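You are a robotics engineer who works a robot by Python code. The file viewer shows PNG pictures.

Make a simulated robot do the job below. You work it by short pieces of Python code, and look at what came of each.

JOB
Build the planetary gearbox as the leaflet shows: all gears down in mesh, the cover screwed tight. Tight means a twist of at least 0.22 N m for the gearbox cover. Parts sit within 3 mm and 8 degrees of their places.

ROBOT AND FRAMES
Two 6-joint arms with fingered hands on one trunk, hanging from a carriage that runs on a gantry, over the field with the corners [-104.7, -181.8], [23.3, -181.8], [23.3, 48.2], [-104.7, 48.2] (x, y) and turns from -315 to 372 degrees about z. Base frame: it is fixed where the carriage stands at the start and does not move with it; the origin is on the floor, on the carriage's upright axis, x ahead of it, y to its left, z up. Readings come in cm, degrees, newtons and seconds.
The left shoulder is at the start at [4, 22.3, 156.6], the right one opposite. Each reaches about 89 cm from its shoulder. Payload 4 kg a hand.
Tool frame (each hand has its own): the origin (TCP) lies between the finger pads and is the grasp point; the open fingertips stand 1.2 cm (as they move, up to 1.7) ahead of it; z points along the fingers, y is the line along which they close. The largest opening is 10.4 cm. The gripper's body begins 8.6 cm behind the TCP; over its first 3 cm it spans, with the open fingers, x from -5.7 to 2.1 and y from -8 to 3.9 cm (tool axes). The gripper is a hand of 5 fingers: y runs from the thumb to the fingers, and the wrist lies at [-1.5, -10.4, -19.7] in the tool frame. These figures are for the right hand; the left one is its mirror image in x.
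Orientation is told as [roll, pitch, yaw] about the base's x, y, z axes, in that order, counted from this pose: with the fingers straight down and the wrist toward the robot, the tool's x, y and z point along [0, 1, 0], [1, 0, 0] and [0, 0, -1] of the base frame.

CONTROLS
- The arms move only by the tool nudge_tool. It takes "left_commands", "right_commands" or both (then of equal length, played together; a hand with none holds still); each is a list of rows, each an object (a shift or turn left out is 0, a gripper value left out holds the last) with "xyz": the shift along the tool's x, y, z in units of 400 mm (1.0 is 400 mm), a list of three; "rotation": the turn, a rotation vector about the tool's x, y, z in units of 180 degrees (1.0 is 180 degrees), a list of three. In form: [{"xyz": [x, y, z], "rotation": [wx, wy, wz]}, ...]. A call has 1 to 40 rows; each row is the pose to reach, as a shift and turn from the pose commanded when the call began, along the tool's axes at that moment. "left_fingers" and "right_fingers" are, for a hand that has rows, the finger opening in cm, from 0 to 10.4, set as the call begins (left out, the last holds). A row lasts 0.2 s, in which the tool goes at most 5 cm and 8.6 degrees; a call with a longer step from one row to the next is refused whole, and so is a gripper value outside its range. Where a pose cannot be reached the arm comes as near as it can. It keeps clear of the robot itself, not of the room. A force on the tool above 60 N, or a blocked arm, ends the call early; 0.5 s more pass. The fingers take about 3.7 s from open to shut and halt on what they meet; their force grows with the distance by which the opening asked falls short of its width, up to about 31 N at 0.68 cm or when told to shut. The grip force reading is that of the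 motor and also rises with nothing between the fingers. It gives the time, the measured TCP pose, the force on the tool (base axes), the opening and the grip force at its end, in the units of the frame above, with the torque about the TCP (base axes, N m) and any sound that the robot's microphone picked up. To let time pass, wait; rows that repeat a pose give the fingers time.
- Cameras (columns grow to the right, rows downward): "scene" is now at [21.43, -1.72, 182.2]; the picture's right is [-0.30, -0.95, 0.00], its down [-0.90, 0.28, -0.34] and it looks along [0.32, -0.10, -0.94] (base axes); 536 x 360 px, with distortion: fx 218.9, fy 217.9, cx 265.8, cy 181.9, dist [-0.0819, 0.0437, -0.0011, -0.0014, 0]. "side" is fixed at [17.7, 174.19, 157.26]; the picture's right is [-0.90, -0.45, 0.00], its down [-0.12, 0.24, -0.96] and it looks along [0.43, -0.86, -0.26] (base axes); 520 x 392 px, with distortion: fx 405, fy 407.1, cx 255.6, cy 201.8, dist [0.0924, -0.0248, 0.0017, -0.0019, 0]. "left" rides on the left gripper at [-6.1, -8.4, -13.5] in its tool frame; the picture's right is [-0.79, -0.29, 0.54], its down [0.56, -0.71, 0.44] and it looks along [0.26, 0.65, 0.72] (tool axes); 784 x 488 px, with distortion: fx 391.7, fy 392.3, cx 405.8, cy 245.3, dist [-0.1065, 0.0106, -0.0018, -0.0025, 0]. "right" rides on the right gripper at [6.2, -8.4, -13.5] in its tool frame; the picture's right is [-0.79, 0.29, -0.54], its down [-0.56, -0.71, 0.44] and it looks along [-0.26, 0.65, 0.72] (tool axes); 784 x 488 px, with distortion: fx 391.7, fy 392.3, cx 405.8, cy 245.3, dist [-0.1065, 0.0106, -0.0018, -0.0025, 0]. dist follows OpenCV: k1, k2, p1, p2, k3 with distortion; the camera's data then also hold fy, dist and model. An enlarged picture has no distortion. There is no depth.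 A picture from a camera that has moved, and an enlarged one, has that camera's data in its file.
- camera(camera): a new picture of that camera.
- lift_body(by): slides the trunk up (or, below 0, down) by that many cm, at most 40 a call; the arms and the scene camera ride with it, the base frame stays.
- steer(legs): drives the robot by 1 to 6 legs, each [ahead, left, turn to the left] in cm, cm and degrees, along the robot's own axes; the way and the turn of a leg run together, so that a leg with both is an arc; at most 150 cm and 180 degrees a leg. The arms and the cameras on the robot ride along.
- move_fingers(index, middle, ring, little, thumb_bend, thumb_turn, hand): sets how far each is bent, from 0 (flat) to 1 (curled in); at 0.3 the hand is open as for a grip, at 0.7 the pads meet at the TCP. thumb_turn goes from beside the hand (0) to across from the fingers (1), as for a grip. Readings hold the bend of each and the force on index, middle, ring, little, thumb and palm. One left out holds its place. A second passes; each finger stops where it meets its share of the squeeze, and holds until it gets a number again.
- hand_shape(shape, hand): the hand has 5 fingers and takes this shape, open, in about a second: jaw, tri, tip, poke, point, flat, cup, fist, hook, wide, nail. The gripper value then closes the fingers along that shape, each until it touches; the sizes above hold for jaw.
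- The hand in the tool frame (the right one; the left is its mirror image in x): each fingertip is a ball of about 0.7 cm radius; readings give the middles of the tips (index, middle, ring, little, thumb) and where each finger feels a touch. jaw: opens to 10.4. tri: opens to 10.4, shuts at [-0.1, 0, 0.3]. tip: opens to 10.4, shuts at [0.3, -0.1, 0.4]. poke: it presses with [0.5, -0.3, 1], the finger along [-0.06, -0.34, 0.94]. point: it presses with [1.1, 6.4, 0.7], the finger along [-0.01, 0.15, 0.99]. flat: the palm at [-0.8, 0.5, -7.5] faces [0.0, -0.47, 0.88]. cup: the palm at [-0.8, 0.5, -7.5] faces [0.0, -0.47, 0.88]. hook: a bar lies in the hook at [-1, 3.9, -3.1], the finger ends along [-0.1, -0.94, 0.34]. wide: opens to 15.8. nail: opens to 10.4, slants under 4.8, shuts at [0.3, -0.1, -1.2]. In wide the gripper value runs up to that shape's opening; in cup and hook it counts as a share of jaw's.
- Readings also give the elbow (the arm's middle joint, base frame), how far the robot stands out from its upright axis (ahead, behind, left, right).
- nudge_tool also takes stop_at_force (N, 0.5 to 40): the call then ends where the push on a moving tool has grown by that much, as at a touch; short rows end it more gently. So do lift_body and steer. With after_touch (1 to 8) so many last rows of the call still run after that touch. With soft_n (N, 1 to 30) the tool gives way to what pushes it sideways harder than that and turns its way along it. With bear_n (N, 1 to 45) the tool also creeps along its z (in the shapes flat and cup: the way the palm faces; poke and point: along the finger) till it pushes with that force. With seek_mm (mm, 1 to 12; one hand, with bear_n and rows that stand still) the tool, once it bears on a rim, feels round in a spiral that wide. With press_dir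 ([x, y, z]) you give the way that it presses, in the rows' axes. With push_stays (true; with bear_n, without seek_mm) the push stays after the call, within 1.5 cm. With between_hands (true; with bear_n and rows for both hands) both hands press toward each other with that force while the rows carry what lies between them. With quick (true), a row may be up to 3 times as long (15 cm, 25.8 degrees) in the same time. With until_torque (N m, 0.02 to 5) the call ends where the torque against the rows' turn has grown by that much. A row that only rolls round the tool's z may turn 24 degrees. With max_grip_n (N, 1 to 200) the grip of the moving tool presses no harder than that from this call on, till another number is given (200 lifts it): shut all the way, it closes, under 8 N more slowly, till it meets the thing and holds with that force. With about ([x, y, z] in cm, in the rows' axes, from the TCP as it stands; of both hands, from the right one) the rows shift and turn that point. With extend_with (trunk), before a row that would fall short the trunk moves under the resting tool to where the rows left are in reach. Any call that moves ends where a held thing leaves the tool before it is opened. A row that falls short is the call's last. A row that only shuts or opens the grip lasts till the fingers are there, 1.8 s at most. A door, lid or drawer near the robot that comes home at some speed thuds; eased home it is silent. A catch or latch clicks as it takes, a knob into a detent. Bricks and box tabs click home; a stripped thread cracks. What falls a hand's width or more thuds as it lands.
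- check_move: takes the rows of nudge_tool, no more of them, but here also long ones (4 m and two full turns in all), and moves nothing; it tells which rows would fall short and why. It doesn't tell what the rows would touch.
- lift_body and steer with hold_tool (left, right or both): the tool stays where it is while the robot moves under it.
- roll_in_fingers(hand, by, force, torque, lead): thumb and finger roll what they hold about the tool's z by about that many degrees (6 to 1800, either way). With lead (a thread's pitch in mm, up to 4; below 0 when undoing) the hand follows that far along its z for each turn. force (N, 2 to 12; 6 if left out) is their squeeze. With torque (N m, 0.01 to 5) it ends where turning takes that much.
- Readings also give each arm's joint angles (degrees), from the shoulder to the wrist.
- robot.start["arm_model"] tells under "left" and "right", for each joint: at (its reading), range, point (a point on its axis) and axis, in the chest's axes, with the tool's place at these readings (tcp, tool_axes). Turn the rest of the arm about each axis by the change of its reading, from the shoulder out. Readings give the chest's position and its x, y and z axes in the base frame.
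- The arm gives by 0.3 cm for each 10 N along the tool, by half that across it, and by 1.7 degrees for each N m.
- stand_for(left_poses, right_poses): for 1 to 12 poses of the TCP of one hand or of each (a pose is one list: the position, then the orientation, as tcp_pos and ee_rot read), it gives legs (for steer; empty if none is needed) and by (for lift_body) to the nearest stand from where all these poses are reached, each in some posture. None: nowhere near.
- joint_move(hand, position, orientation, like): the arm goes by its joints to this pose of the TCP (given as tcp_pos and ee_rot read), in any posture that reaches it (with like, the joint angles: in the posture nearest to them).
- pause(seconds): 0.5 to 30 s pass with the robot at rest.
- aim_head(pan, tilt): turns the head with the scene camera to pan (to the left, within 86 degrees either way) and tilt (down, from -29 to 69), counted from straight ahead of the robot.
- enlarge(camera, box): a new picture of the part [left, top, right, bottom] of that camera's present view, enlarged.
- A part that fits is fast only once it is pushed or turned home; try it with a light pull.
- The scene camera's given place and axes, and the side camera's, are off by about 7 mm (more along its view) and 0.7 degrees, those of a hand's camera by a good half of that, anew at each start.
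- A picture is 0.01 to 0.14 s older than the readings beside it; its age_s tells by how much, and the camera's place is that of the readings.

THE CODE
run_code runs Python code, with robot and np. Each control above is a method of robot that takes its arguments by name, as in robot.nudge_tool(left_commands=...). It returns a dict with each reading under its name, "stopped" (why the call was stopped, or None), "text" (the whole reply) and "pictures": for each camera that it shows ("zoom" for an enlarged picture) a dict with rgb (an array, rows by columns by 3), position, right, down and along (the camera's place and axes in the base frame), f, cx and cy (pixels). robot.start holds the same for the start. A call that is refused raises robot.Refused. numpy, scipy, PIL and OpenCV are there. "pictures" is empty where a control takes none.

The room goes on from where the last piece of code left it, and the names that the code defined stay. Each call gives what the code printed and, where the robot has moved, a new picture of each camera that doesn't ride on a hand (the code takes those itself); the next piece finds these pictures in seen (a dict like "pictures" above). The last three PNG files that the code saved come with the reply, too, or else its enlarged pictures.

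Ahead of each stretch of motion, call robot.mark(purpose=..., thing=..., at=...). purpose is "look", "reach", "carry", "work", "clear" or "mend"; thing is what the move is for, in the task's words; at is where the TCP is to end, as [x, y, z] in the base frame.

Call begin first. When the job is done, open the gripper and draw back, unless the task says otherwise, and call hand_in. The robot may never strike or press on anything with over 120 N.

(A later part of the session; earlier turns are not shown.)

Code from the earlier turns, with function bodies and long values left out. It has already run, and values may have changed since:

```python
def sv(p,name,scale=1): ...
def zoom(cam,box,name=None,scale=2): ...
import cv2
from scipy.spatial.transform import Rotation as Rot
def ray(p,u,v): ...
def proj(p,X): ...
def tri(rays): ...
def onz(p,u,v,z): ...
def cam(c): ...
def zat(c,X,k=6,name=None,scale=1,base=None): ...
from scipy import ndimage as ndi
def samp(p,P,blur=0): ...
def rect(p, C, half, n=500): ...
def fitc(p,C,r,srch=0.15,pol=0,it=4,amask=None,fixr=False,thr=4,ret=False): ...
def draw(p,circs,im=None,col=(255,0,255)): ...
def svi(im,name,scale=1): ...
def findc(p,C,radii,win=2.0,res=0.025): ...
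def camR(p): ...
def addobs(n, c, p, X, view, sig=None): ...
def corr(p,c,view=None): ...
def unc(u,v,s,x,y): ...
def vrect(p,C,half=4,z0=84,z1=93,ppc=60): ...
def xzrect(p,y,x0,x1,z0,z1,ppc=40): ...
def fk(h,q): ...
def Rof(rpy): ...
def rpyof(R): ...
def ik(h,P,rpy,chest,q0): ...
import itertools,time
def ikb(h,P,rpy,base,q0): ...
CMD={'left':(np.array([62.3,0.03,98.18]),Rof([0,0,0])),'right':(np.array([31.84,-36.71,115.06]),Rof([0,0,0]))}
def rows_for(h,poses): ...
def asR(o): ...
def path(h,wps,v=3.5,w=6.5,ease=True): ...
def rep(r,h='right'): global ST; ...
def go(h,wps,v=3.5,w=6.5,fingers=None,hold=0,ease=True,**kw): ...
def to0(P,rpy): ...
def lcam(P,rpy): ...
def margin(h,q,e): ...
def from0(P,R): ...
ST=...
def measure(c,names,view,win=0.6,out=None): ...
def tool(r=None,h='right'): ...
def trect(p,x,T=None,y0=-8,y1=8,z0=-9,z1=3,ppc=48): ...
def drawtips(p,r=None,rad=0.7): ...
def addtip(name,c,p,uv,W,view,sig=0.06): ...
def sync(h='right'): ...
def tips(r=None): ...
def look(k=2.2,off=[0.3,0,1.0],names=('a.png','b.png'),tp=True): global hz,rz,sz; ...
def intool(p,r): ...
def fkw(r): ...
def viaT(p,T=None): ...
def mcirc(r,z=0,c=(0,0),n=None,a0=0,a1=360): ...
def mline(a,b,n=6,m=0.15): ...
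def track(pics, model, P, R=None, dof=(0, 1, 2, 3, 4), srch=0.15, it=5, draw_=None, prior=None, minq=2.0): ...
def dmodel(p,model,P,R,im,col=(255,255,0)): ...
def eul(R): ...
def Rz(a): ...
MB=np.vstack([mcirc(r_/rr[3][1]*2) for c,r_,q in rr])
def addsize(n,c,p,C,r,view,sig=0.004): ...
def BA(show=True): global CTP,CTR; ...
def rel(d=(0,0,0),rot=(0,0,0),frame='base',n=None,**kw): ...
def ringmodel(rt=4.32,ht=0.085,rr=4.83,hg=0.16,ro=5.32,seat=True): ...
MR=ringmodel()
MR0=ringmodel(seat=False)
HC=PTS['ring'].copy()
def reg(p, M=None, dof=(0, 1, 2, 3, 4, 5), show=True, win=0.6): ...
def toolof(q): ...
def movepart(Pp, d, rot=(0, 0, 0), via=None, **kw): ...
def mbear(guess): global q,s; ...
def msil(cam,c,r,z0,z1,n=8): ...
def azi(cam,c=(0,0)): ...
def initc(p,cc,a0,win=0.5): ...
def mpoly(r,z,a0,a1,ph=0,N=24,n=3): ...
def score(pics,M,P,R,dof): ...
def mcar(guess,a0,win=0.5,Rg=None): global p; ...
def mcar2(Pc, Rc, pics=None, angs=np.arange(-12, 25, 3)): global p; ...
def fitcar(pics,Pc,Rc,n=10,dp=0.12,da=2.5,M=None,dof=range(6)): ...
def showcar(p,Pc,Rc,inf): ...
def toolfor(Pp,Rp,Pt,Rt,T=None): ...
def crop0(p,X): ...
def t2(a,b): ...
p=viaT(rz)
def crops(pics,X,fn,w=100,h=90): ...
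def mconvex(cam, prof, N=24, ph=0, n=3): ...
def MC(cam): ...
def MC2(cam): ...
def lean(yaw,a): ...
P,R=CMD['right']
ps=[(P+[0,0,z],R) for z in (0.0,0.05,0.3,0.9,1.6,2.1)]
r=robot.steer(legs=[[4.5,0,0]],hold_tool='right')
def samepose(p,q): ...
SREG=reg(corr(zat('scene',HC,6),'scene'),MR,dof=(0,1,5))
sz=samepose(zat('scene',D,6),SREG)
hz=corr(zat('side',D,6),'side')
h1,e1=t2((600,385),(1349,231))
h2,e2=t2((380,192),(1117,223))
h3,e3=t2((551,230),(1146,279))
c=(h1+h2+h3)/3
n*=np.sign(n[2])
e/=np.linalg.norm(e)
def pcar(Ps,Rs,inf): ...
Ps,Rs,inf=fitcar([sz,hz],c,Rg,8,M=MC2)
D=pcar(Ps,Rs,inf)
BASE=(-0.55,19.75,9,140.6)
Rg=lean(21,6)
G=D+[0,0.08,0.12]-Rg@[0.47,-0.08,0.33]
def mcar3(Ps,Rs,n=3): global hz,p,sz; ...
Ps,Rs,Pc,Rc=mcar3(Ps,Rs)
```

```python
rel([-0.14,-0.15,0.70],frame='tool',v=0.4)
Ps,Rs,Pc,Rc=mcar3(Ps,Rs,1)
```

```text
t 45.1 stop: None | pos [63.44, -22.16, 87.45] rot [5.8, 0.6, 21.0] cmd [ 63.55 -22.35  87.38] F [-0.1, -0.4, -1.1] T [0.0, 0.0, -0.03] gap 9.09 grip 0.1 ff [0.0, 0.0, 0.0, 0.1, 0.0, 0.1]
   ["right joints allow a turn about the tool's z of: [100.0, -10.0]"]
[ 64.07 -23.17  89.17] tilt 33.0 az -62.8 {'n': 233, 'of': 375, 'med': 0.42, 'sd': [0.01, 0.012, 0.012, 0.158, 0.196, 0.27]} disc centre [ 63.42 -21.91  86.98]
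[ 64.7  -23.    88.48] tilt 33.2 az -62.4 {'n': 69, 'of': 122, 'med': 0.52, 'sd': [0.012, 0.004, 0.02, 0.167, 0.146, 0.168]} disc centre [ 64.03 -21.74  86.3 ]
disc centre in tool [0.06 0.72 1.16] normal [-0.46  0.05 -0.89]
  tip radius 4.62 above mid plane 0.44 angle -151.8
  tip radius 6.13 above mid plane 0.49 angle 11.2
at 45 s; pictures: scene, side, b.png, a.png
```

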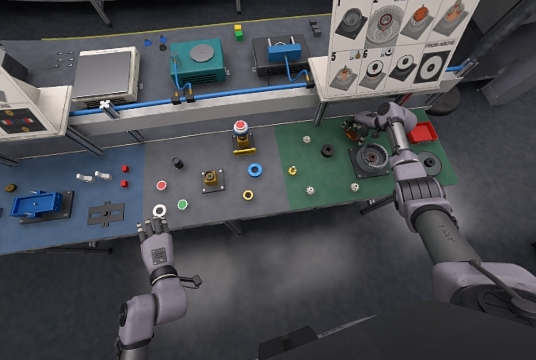

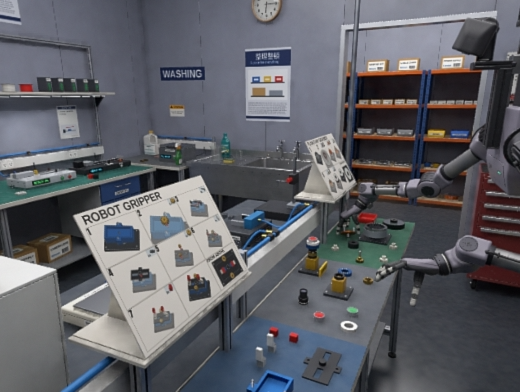

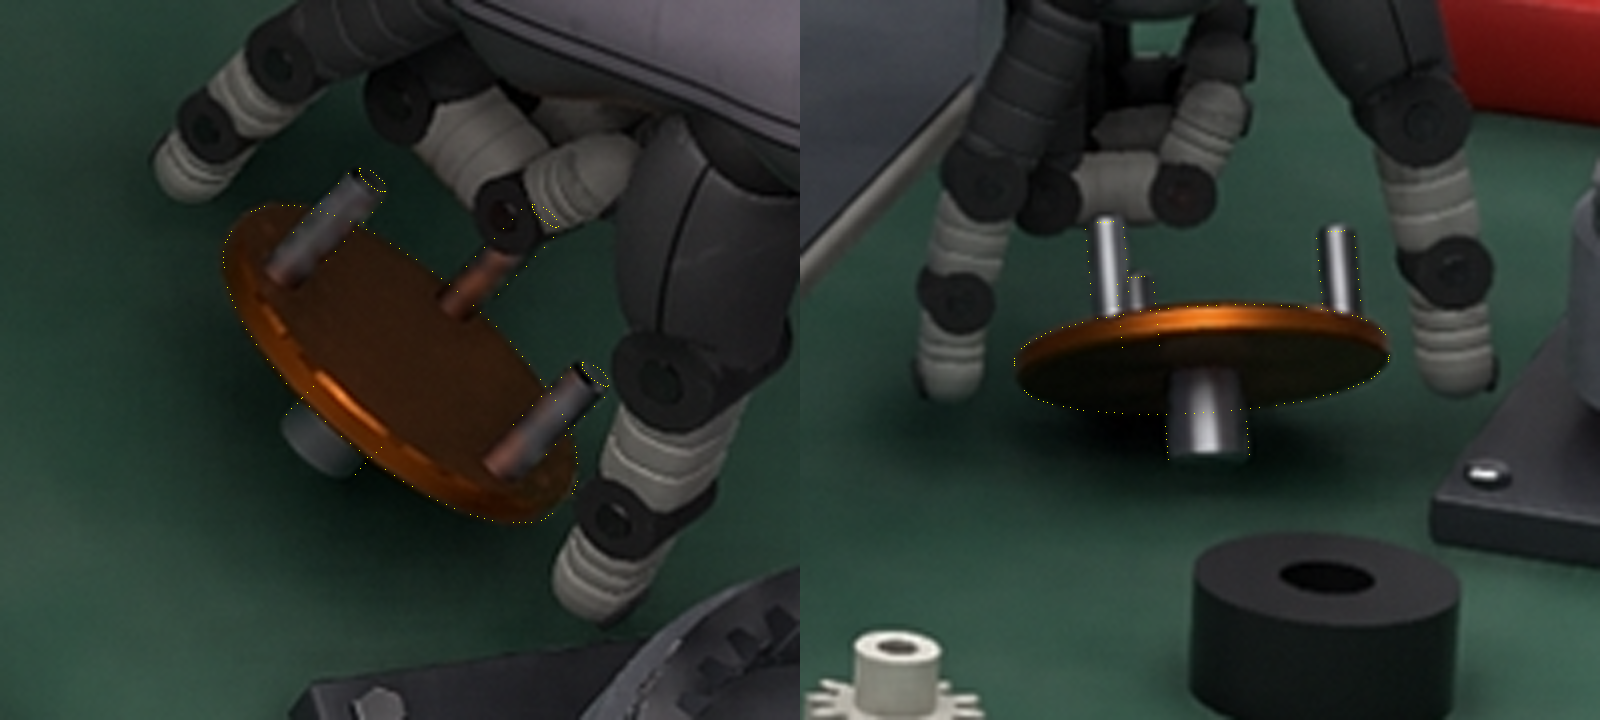

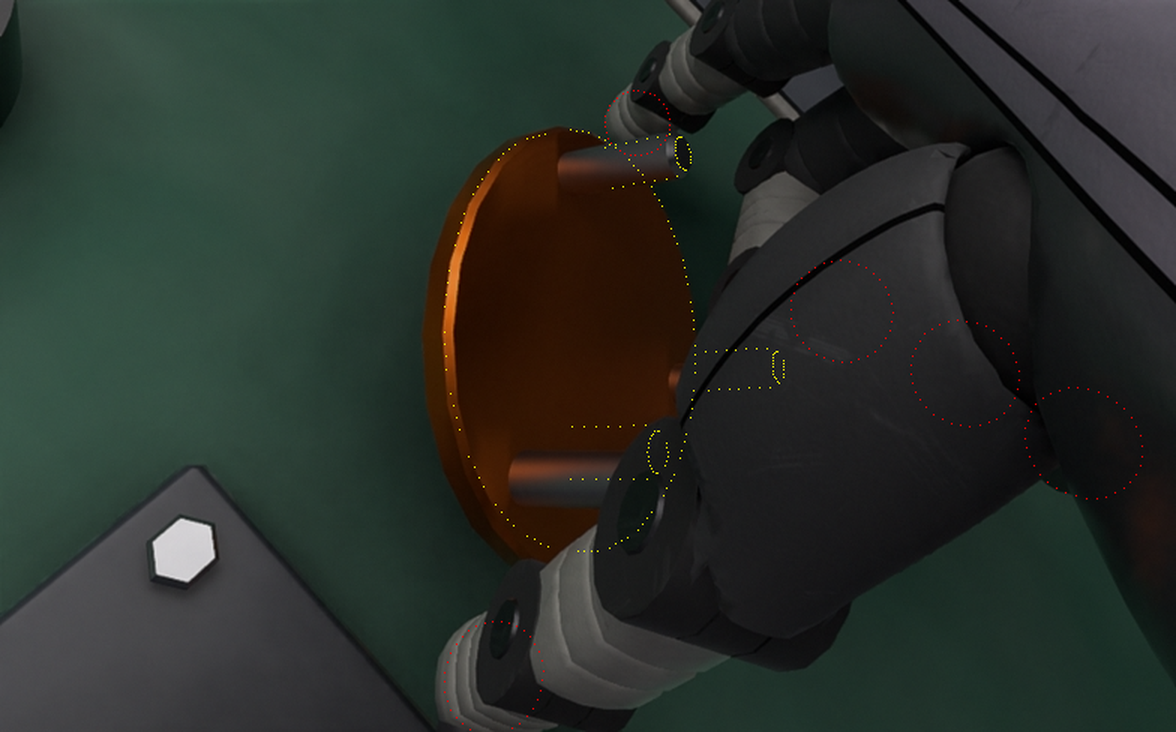

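```python
def escore(p,G,M,P,R):
    W=P+M[:,:3]@R.T; uv=proj(p,W); tt=proj(p,W+0.01*M[:,3:]@R.T)-uv; nn=np.stack([-tt[:,1],tt[:,0]],1); nn/=np.linalg.norm(nn,axis=1)[:,None]+1e-12
    a=ndi.map_coordinates(G[0],[uv[:,1],uv[:,0]],order=1); b=ndi.map_coordinates(G[1],[uv[:,1],uv[:,0]],order=1)
    return (a*(nn[:,0]**2-nn[:,1]**2)+b*2*nn[:,0]*nn[:,1]).clip(0).sum()
def efield(p,blur=1.5):
    im=cv2.GaussianBlur(np.sqrt(p['rgb'].astype(np.float32)+4)*16,(0,0),1.0); gy=np.gradient(im,axis=0); gx=np.gradient(im,axis=1)
    Jxx=(gx*gx).sum(2);Jyy=(gy*gy).sum(2);Jxy=(gx*gy).sum(2); m=Jxx+Jyy+9
    return cv2.GaussianBlur((Jxx-Jyy)/m,(0,0),blur),cv2.GaussianBlur(2*Jxy/m,(0,0),blur)
def fit(pics,model,P,R,dof=range(6),dp=0.15,da=1.5,ds=1.0,N=1500,top=4):
    if isinstance(pics,dict): pics=[pics]
    dof=list(dof); rng=np.random.default_rng(2); Gs=[efield(p) for p in pics]; Ms=[model(R.T@(p['position']-P)) if callable(model) else model for p in pics]
    mask=np.zeros(6); mask[dof]=1; sg=np.r_[[dp]*3,np.radians([da,da,ds])]*mask
    mk=lambda x:(P+x[:3],Rot.from_rotvec(x[3:]).as_matrix()@R); sc=lambda x:sum(escore(p,G,M,*mk(x)) for p,G,M in zip(pics,Gs,Ms))
    X=np.vstack([np.zeros(6),rng.normal(0,1,(N,6))*sg]); S=np.array([sc(x) for x in X])
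    for f_ in (0.35,0.15):
        E=X[np.argsort(-S)[:12]]; X=np.vstack([E,E[rng.integers(0,12,N//3)]+rng.normal(0,1,(N//3,6))*sg*f_]); S=np.array([sc(x) for x in X])
    c=[track(pics,model,*mk(x),dof=dof,srch=0.07,it=4) for x in X[np.argsort(-S)[:top]]]
    return max(c,key=lambda x:x[2]['n']-20*x[2]['med'])
def mcar3(Ps,Rs,Pc,Rc,new=True,da=1.5):
    global p,sz,hz
    D=Ps+Rs@[0,0,-2.61]; P,R=tool()
    if new: sz=samepose(zat('scene',D,6),SREG); hz=corr(zat('side',D,6),'side'); p=viaT(zat('right',D,1.7,base=viaT(cam('right'))))
    Ps,Rs,inf=fit([sz,hz],MC2,Ps,Rs,da=da); pcar(Ps,Rs,inf)
    Pc,Rc,inf=fit(p,MC,Pc,Rc,da=da); Dc=pcar(Pc,Rc,inf)
    print('disc centre in tool',R.T@(Dc-P),'normal',(R.T@Rc[:,2]).round(3))
    for t in tips(): 
        l=Rc.T@(P+R@t-Dc); print('  tip radius',np.hypot(*l[:2]).round(2),'above mid plane',l[2].round(2),'angle',np.degrees(np.arctan2(l[1],l[0])).round(1))
    svi(crops([sz,hz],D,lambda q,im:dmodel(q,MC2,Ps,Rs,im)),'b.png'); im=drawtips(p); svi(dmodel(p,MC,Pc,Rc,im),'a.png',1.5)
    return Ps,Rs,Pc,Rc
t=time.time(); Ps,Rs,Pc,Rc=mcar3(Ps,Rs,np.array([63.97,-22.95,89.34]),Rs,new=False); print(time.time()-t)
```

```text
[ 64.07 -23.17  89.17] tilt 33.0 az -62.8 {'n': 233, 'of': 375, 'med': 0.42, 'sd': [0.01, 0.012, 0.012, 0.158, 0.196, 0.27]} disc centre [ 63.42 -21.91  86.98]
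[ 63.92 -23.01  89.29] tilt 33.1 az -64.0 {'n': 90, 'of': 128, 'med': 0.28, 'sd': [0.008, 0.003, 0.017, 0.14, 0.129, 0.132]} disc centre [ 63.29 -21.73  87.11]
disc centre in tool [0.42 0.02 0.39] normal [-0.46  0.04 -0.89]
  tip radius 5.22 above mid plane -0.13 angle -161.2
  tip radius 5.41 above mid plane 0.08 angle 17.6
1.8468098640441895
at 45 s; pictures: b.png, a.png
```

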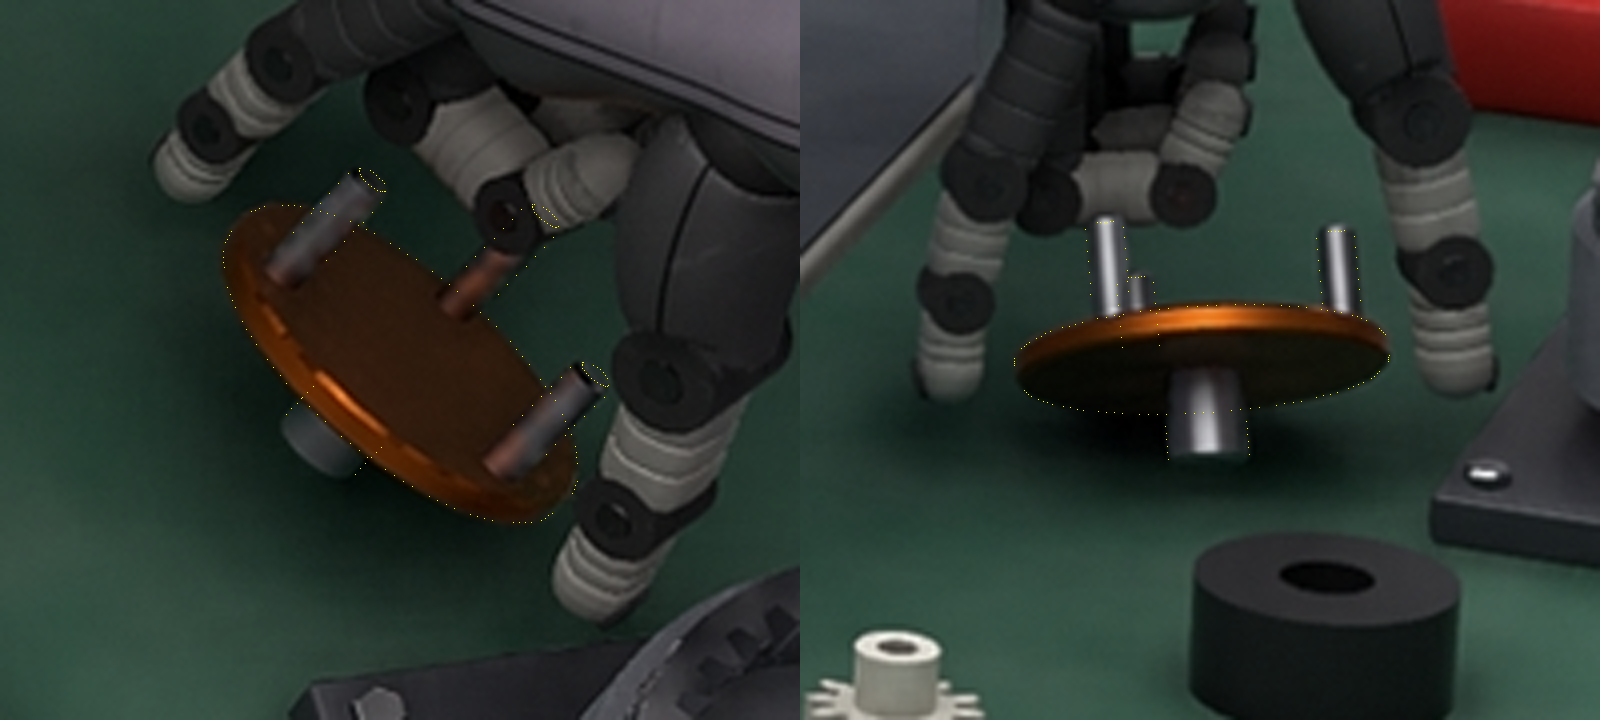

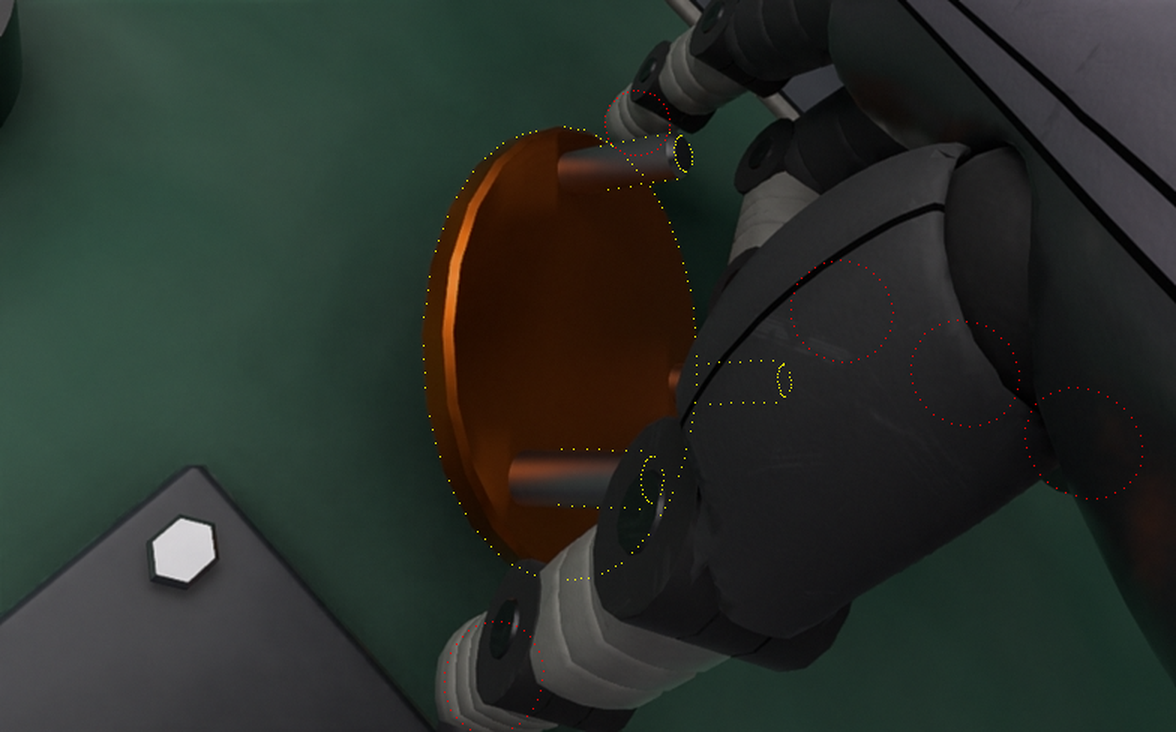

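```python
r=rel(fingers=0,max_grip_n=6.5); print(r['right_fingertips'],r.get('right_touch'),r.get('right_mean force'))
if r['right_finger forces'][0]>4 and r['right_finger_gap']>7:
    r=rel([0,0,0.8],v=0.3); print(r['right_fingertips'],r.get('right_touch'))
    Ps=Ps+[0,0,0.75]; Pc=Pc+[0,0,0.75]
Ps,Rs,Pc,Rc=mcar3(Ps,Rs,Pc,Rc,da=3)
```

```text
t 46.6 stop: None | pos [63.47, -22.16, 87.49] rot [5.7, 0.7, 20.9] cmd [ 63.55 -22.35  87.38] F [0.3, 0.6, 1.8] T [-0.01, 0.03, 0.01] gap 7.58 grip 6.3 ff [6.3, 0.1, 0.1, 0.1, 6.3, 0.0]
   ["right joints allow a turn about the tool's z of: [100.0, -10.0]"]
[[0.93, 4.05, 0.56], [-0.98, -0.45, -5.2], [-2.66, -0.75, -6.03], [-4.21, -1.02, -6.57], [-0.07, -4.52, 0.32]] [[0.92, 3.66, 0.52], None, None, None, [0.01, -3.87, 0.34]] [0.12, 0.02, 0.08]
t 47.5 stop: None | pos [63.49, -22.28, 88.04] rot [5.8, 0.7, 21.0] cmd [ 63.55 -22.35  88.18] F [0.8, -0.1, -0.6] T [0.01, -0.02, -0.02] gap 7.45 grip 6.8 ff [6.4, 0.0, 0.0, 0.0, 6.4, 0.0]
   ["right joints allow a turn about the tool's z of: [110.0, -10.0]"]
[[0.93, 4.05, 0.56], [-1.01, -0.23, -5.82], [-2.72, -0.51, -6.51], [-4.28, -0.74, -6.93], [0.01, -4.47, 0.28]] [[0.84, 3.68, 0.6], None, None, None, [0.12, -3.91, 0.29]]
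[ 64.   -23.19  89.82] tilt 32.8 az -62.7 {'n': 219, 'of': 377, 'med': 0.44, 'sd': [0.01, 0.011, 0.011, 0.157, 0.188, 0.265]} disc centre [ 63.35 -21.93  87.62]
[ 63.88 -23.13  89.91] tilt 32.8 az -62.2 {'n': 99, 'of': 128, 'med': 0.25, 'sd': [0.007, 0.003, 0.015, 0.134, 0.134, 0.16]} disc centre [ 63.22 -21.88  87.72]
disc centre in tool [ 0.44 -0.1   0.37] normal [-0.45  0.05 -0.89]
  tip radius 4.18 above mid plane -0.17 angle -161.7
  tip radius 4.39 above mid plane 0.04 angle 17.9
at 48 s; pictures: scene, side, b.png, a.png
```

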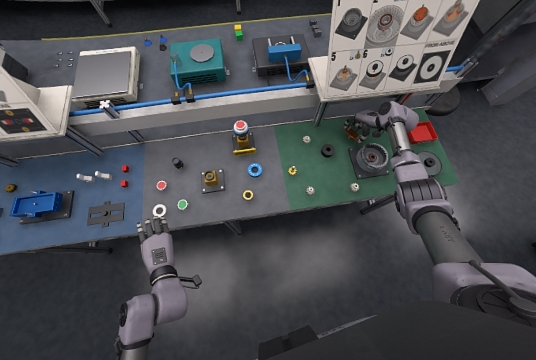

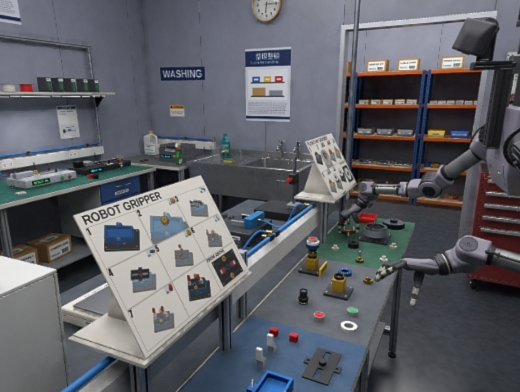

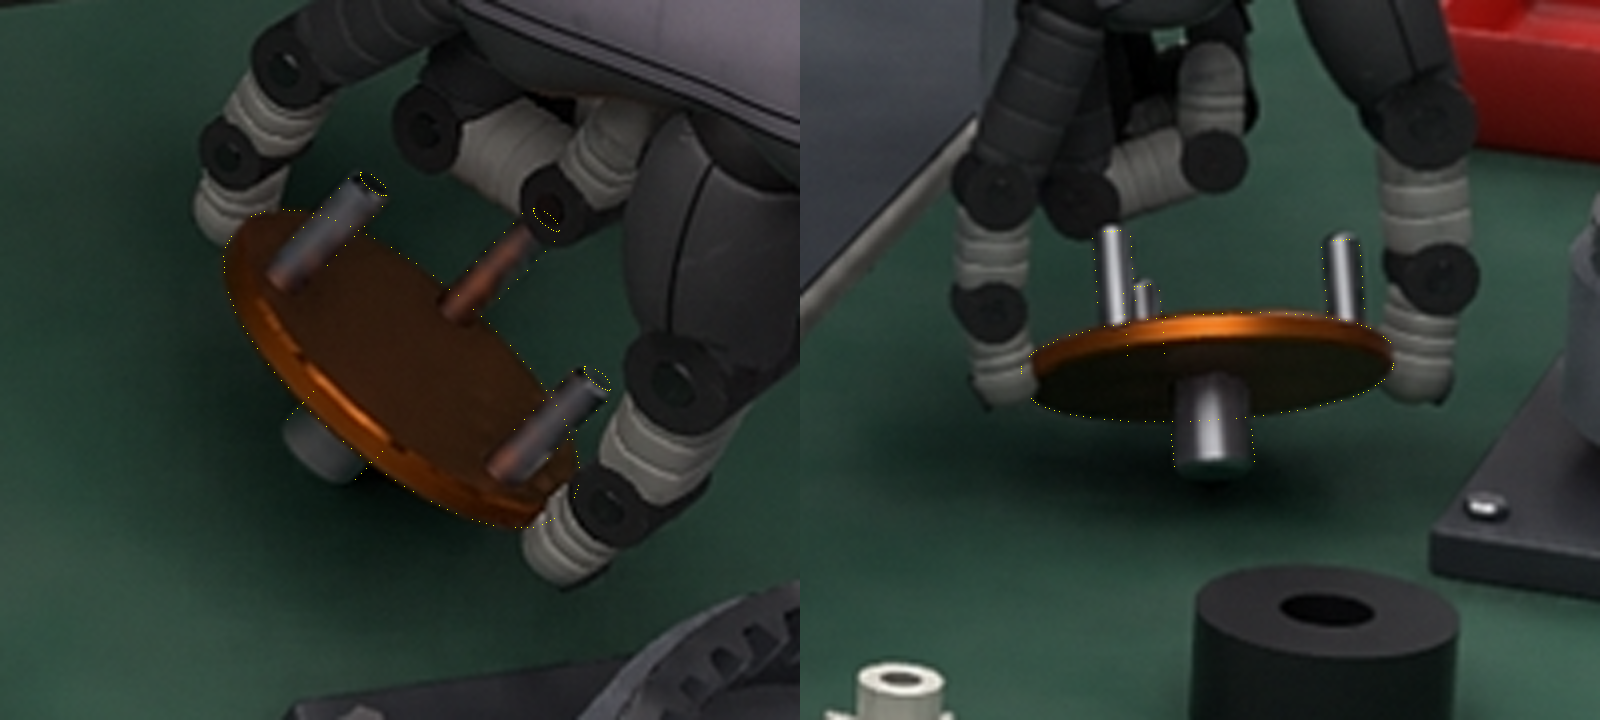

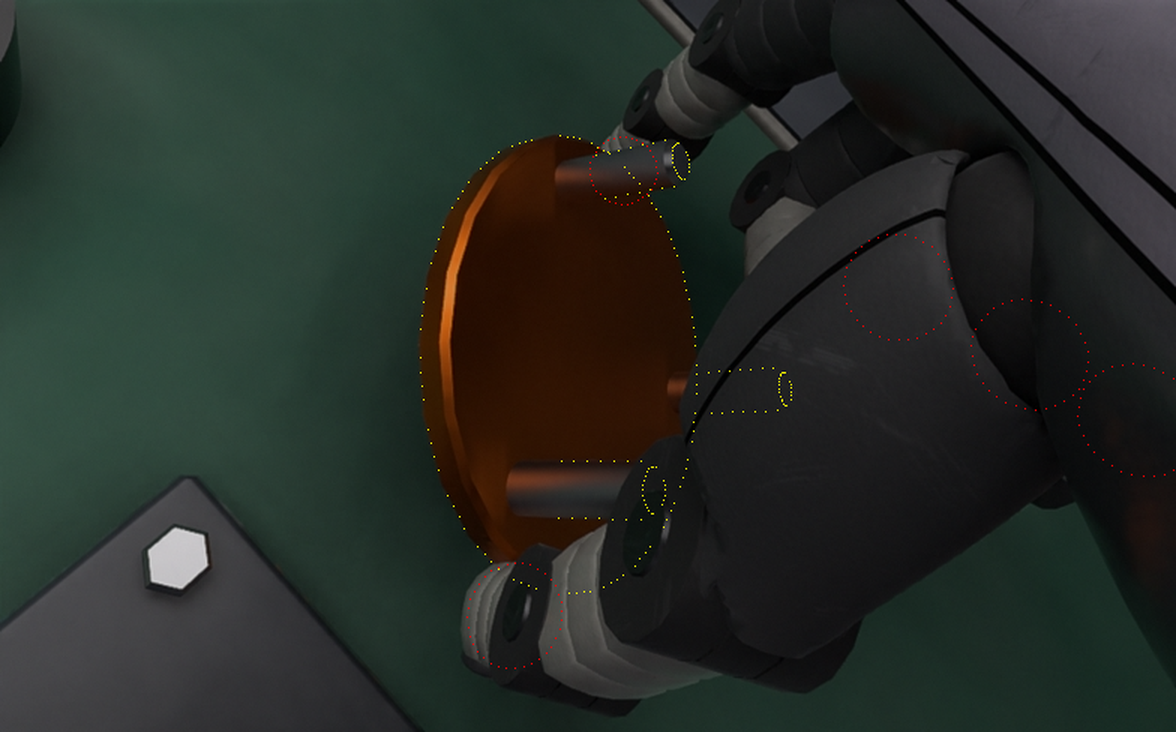

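```python
ax=np.cross(Rs[:,2],[0,0,1]); Ql=Rot.from_rotvec(ax/np.linalg.norm(ax)*np.arccos(Rs[2,2])).as_matrix(); sp0=eul(Ql@Rs)[2]; print(sp0)
Dc=Ps+Rs@[0,0,-2.61]
def carpose(Dt,Rt): return toolfor(Dc,Rs,np.array(Dt),Rt,CMD['right'])
half=Rot.from_rotvec(Rot.from_matrix(Ql).as_rotvec()*0.45).as_matrix()
for ds in (20.5,45,80.5):
    wps=[carpose(Dc+[-0.3,0,3.5],Rz(ds*0.05)@half@Rs),carpose([Dc[0]-2.5,Dc[1]-0.7,94.9],Rz(sp0+ds*0.2)),carpose(HC+[1.5,0.5,3.7],Rz(sp0+ds*0.9)),carpose(HC+[0,0,2.2],Rz(sp0+ds))]
    ps=path('right',wps,1.5,5); q=ST['right_joint angles']
    for P_,R_ in ps: q,e=ikb('right',P_,rpyof(R_),BASE,q)
    print(ds,len(ps),q,rpyof(R_),robot.check_move(right_commands=rows_for('right',ps+[(P_-[0,0,3],R_)]))['text'][:200])
```

```text
-171.9125367623444
20.5 15 [-21.72  53.5    0.   102.37  40.77 -29.49 -25.13] [-26.7   -2.88  42.2 ] every row is in reach
right fingertips at the last pose, as now bent (base frame): [[53.5, -22.6, 90.7], [49.2, -24.9, 96.9], [49.8, -26.0, 98.3], [50.4, -27.1, 99.5], [47.6, -28.9, 90.8]]
45 15 [-17.65  63.02   0.    94.94  93.2  -34.31 -81.41] [-26.7   -2.88  66.7 ] every row is in reach
right fingertips at the last pose, as now bent (base frame): [[52.0, -21.8, 90.7], [49.0, -25.6, 96.9], [50.0, -26.4, 98.3], [51.0, -27.2, 99.5], [49.2, -30.0, 90.8]]
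80.5 21 [   6.99   54.04    0.     70.51  100.73  -79.22 -124.06] [-26.7   -2.88 102.2 ] every row is in reach
right fingertips at the last pose, as now bent (base frame): [[49.4, -21.8, 90.7], [49.3, -26.7, 97.0], [50.5, -26.7, 98.3], [51.8, -26.8, 99.5], [51.9, -30.1, 90.9]]
at 48 s; pictures: scene, side
```

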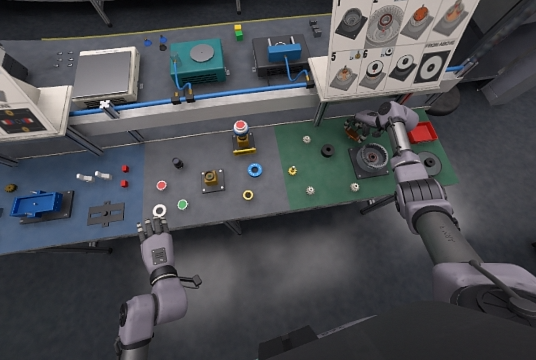

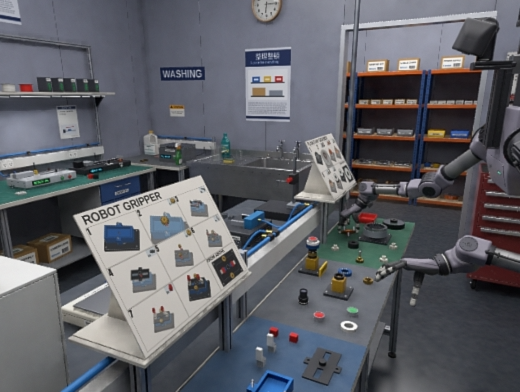

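```python
ds=-90-sp0
wps=[carpose(Dc+[-0.3,0,3.5],Rz(ds*0.05)@half@Rs),carpose([Dc[0]-2.5,Dc[1]-0.7,94.9],Rz(sp0+ds*0.2)),carpose(HC+[1.5,0.5,3.5],Rz(sp0+ds*0.9)),carpose(HC+[0,0,1.8],Rz(sp0+ds))]
robot.mark(purpose='carry',thing='carrier',at=(wps[-1][0]-[0,0,1]).tolist())
r=go('right',wps,1.5,4.5); print(r['right_fingertips'],r.get('right_touch'))
def mcar4(Pg,Rg,da=2.0,dp=0.2):
    global p,sz,hz,q
    D=Pg+Rg@[0,0,-2.61]; P,R=tool()
    sz=samepose(zat('scene',D,6),SREG); hz=corr(zat('side',D,6),'side'); p=viaT(zat('right',D,1.5,base=viaT(cam('right'))))
    Ps,Rs,inf=fit([sz,hz],MC,Pg,Rg,da=da,dp=dp); print('fixed cams: disc',Ps+Rs@[0,0,-2.61]-HC,'shaft end',Ps+Rs@[0,0,-4.8]-HC,eul(Rs),inf)
    svi(crops([sz,hz],D,lambda q,im:(dmodel(q,MC2,Ps,Rs,im),dmodel(q,mcirc(5.32),HC,np.eye(3),im,(255,0,255)))),'b.png'); im=drawtips(p); svi(dmodel(p,MC,Ps,Rs,im),'a.png',1.5)
    return Ps,Rs
Ps,Rs=mcar4(HC+[0,0,1.7+2.61],Rz(-90))
```

```text
t 52.6 stop: None | pos [50.87, -25.67, 94.05] rot [-26.8, -3.0, 103.4] cmd [ 50.89 -25.81  93.95] F [-0.1, -0.8, -0.9] T [0.03, -0.04, 0.02] gap 7.55 grip 6.9 ff [6.3, 0.1, 0.0, 0.1, 6.5, 0.0]
   ["right joints allow a turn about the tool's z of: [80.0, -70.0]"]
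[[0.93, 4.05, 0.56], [-0.97, -0.25, -5.89], [-2.69, -0.38, -6.6], [-4.25, -0.7, -7.2], [0.01, -4.47, 0.28]] [[0.9, 3.69, 0.42], None, None, None, [0.06, -3.95, 0.32]]
fixed cams: disc [-0.17 -0.14  1.83] shaft end [-0.14 -0.14 -0.36] [  0.06  -0.81 -87.88] {'n': 190, 'of': 368, 'med': 0.67, 'sd': [0.011, 0.014, 0.014, 0.194, 0.19, 0.207]}
at 53 s; pictures: scene, side, b.png, a.png
```

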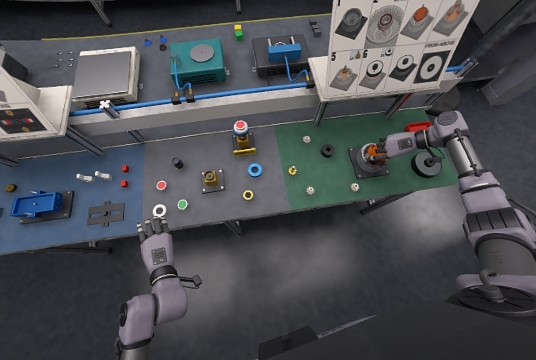

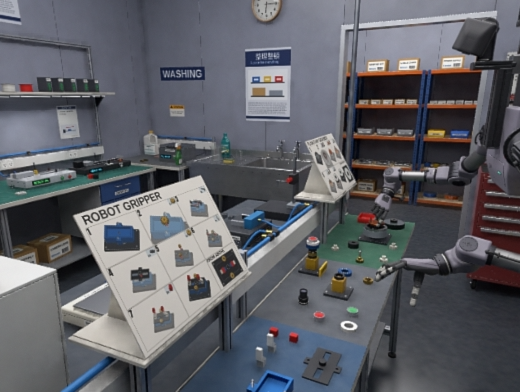

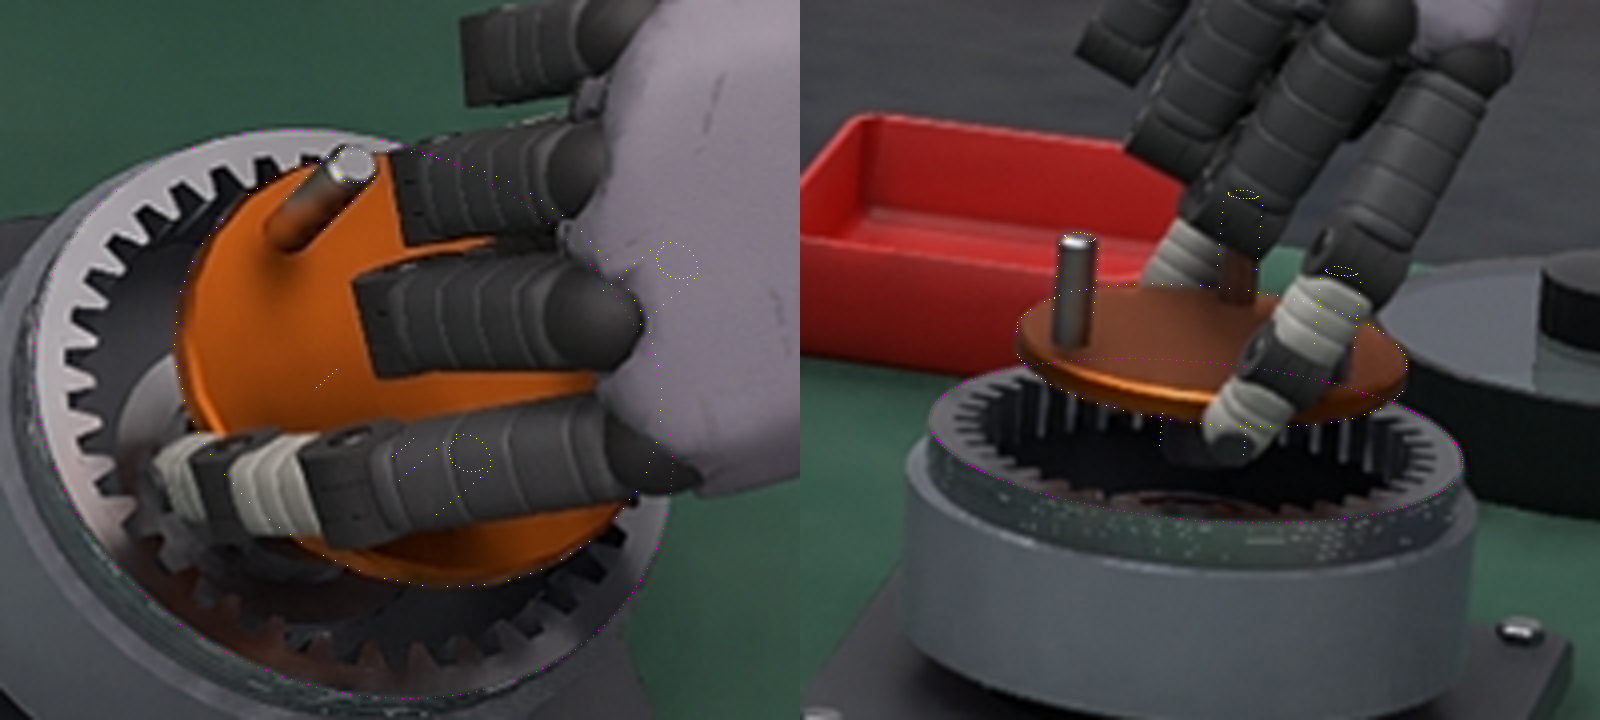

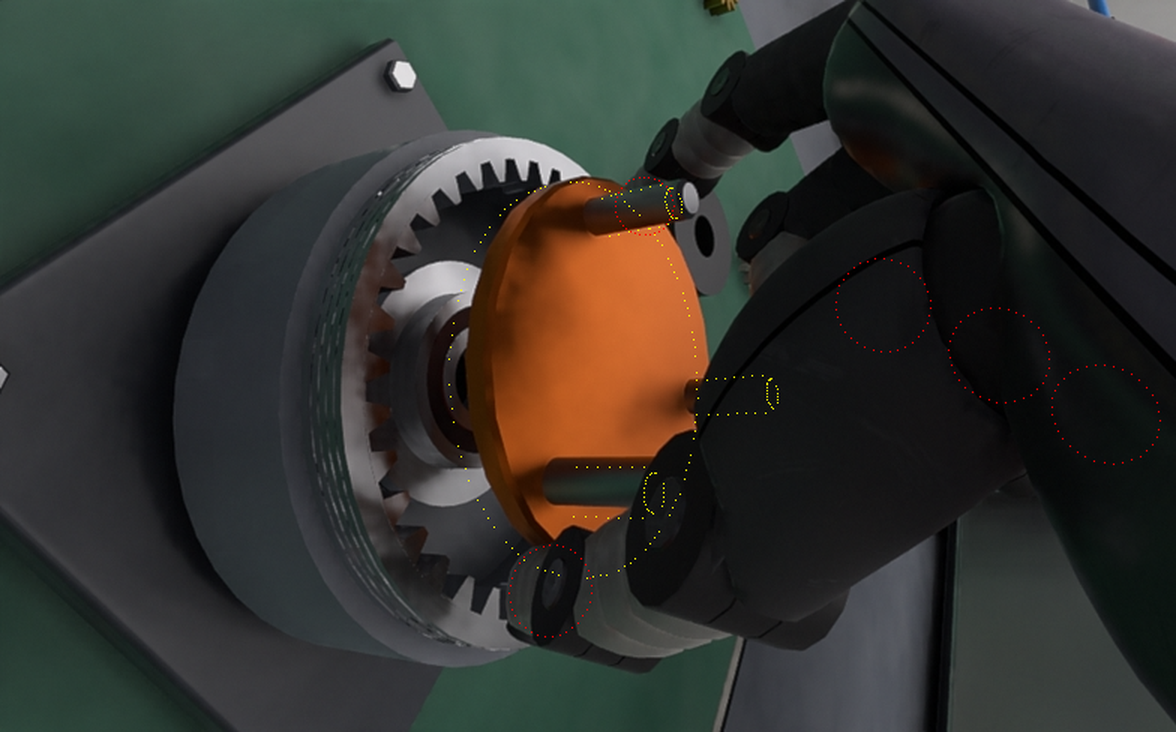

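```python
MBs=MB.copy(); MBs[:,2]=-1.85
MRB=np.vstack([MR0,mcirc(2.812,-2.64,n=80),MBs[::2]])
def reg2(p,M,off=(0.0,0.12,0.12),dp=0.15):
    P1,R1,inf=fit(p,M,HC+off,np.eye(3),dp=dp,da=0.3,ds=0.2,N=900); print('  ring',P1-HC,eul(R1),inf)
    q=dict(p); q['position']=HC+R1.T@(p['position']-P1)
    for k in('right','down','along'): q[k]=R1.T@p[k]
    return q
def car5(Ps,Rs):
    global q
    q=reg2(p,MRB)
    for pics in ([q],[q,sz,hz]):
        Pc,Rc,inf=fit(pics,MC,Ps,Rs,dp=0.08,da=1,N=600); print(len(pics),'disc',Pc+Rc@[0,0,-2.61]-HC,'shaft end',(Pc+Rc@[0,0,-4.8]-HC).round(3),eul(Rc),inf)
    im=q['rgb'].copy(); dmodel(q,MRB,HC,np.eye(3),im,(255,0,255)); svi(dmodel(q,MC,Pc,Rc,im),'a.png',1.5); return Pc,Rc
Pc,Rc=car5(Ps,Rs)
```

```text
ring [0.1  0.13 0.16] [-0.3   0.35 -0.03] {'n': 303, 'of': 451, 'med': 0.44, 'sd': [0.006, 0.007, 0.009, 0.066, 0.069, 0.052]}
1 disc [-0.23 -0.08  1.89] shaft end [-0.19 -0.04 -0.3 ] [  0.93  -1.12 -89.45] {'n': 106, 'of': 138, 'med': 0.31, 'sd': [0.012, 0.013, 0.014, 0.124, 0.109, 0.181]}
3 disc [-0.22 -0.05  1.88] shaft end [-0.18 -0.01 -0.31] [  1.01  -1.09 -89.3 ] {'n': 263, 'of': 508, 'med': 0.67, 'sd': [0.005, 0.005, 0.005, 0.077, 0.084, 0.127]}
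at 53 s; pictures: a.png
```

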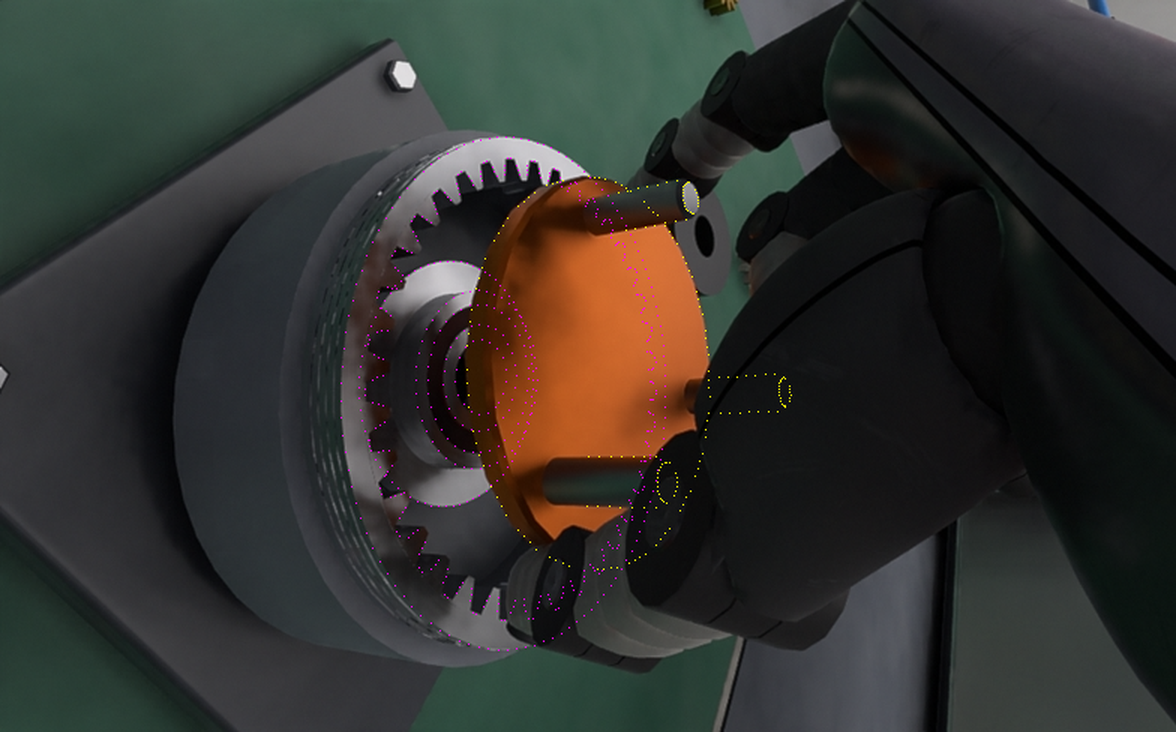

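```python
Dc=Pc+Rc@[0,0,-2.61]
movepart(Dc,[0.21,0.05,-0.9],[-0.95,1.1,-0.5],v=0.35)
Ps,Rs=mcar4(HC+[0,0,1.0+2.61],Rz(-90),da=1,dp=0.12); Pc,Rc=car5(Ps,Rs)
```

```text
t 53.4 stop: None | pos [51.04, -25.81, 92.92] rot [-25.6, -2.1, 103.1] cmd [ 51.12 -25.75  93.04] F [-0.9, 0.8, 0.6] T [0.05, 0.02, 0.05] gap 7.44 grip 6.3 ff [8.3, 0.0, 0.0, 0.0, 6.0, 0.0]
   ["right joints allow a turn about the tool's z of: [80.0, -60.0]"]
fixed cams: disc [ 0.02 -0.19  0.89] shaft end [-0.02 -0.25 -1.3 ] [ -1.48   0.88 -90.41] {'n': 185, 'of': 364, 'med': 0.68, 'sd': [0.012, 0.016, 0.014, 0.233, 0.209, 0.231]}
  ring [ 0.02  0.07 -0.03] [-0.2   0.28  0.13] {'n': 281, 'of': 423, 'med': 0.44, 'sd': [0.006, 0.007, 0.009, 0.073, 0.077, 0.057]}
1 disc [-0.02 -0.12  0.92] shaft end [-0.04 -0.12 -1.27] [ -0.02   0.48 -89.9 ] {'n': 107, 'of': 133, 'med': 0.2, 'sd': [0.009, 0.009, 0.011, 0.115, 0.107, 0.166]}
3 disc [-0.01 -0.12  0.92] shaft end [-0.02 -0.13 -1.27] [ -0.2    0.3  -90.12] {'n': 279, 'of': 501, 'med': 0.61, 'sd': [0.004, 0.005, 0.005, 0.086, 0.088, 0.131]}
at 53 s; pictures: scene, side, b.png, a.png
```

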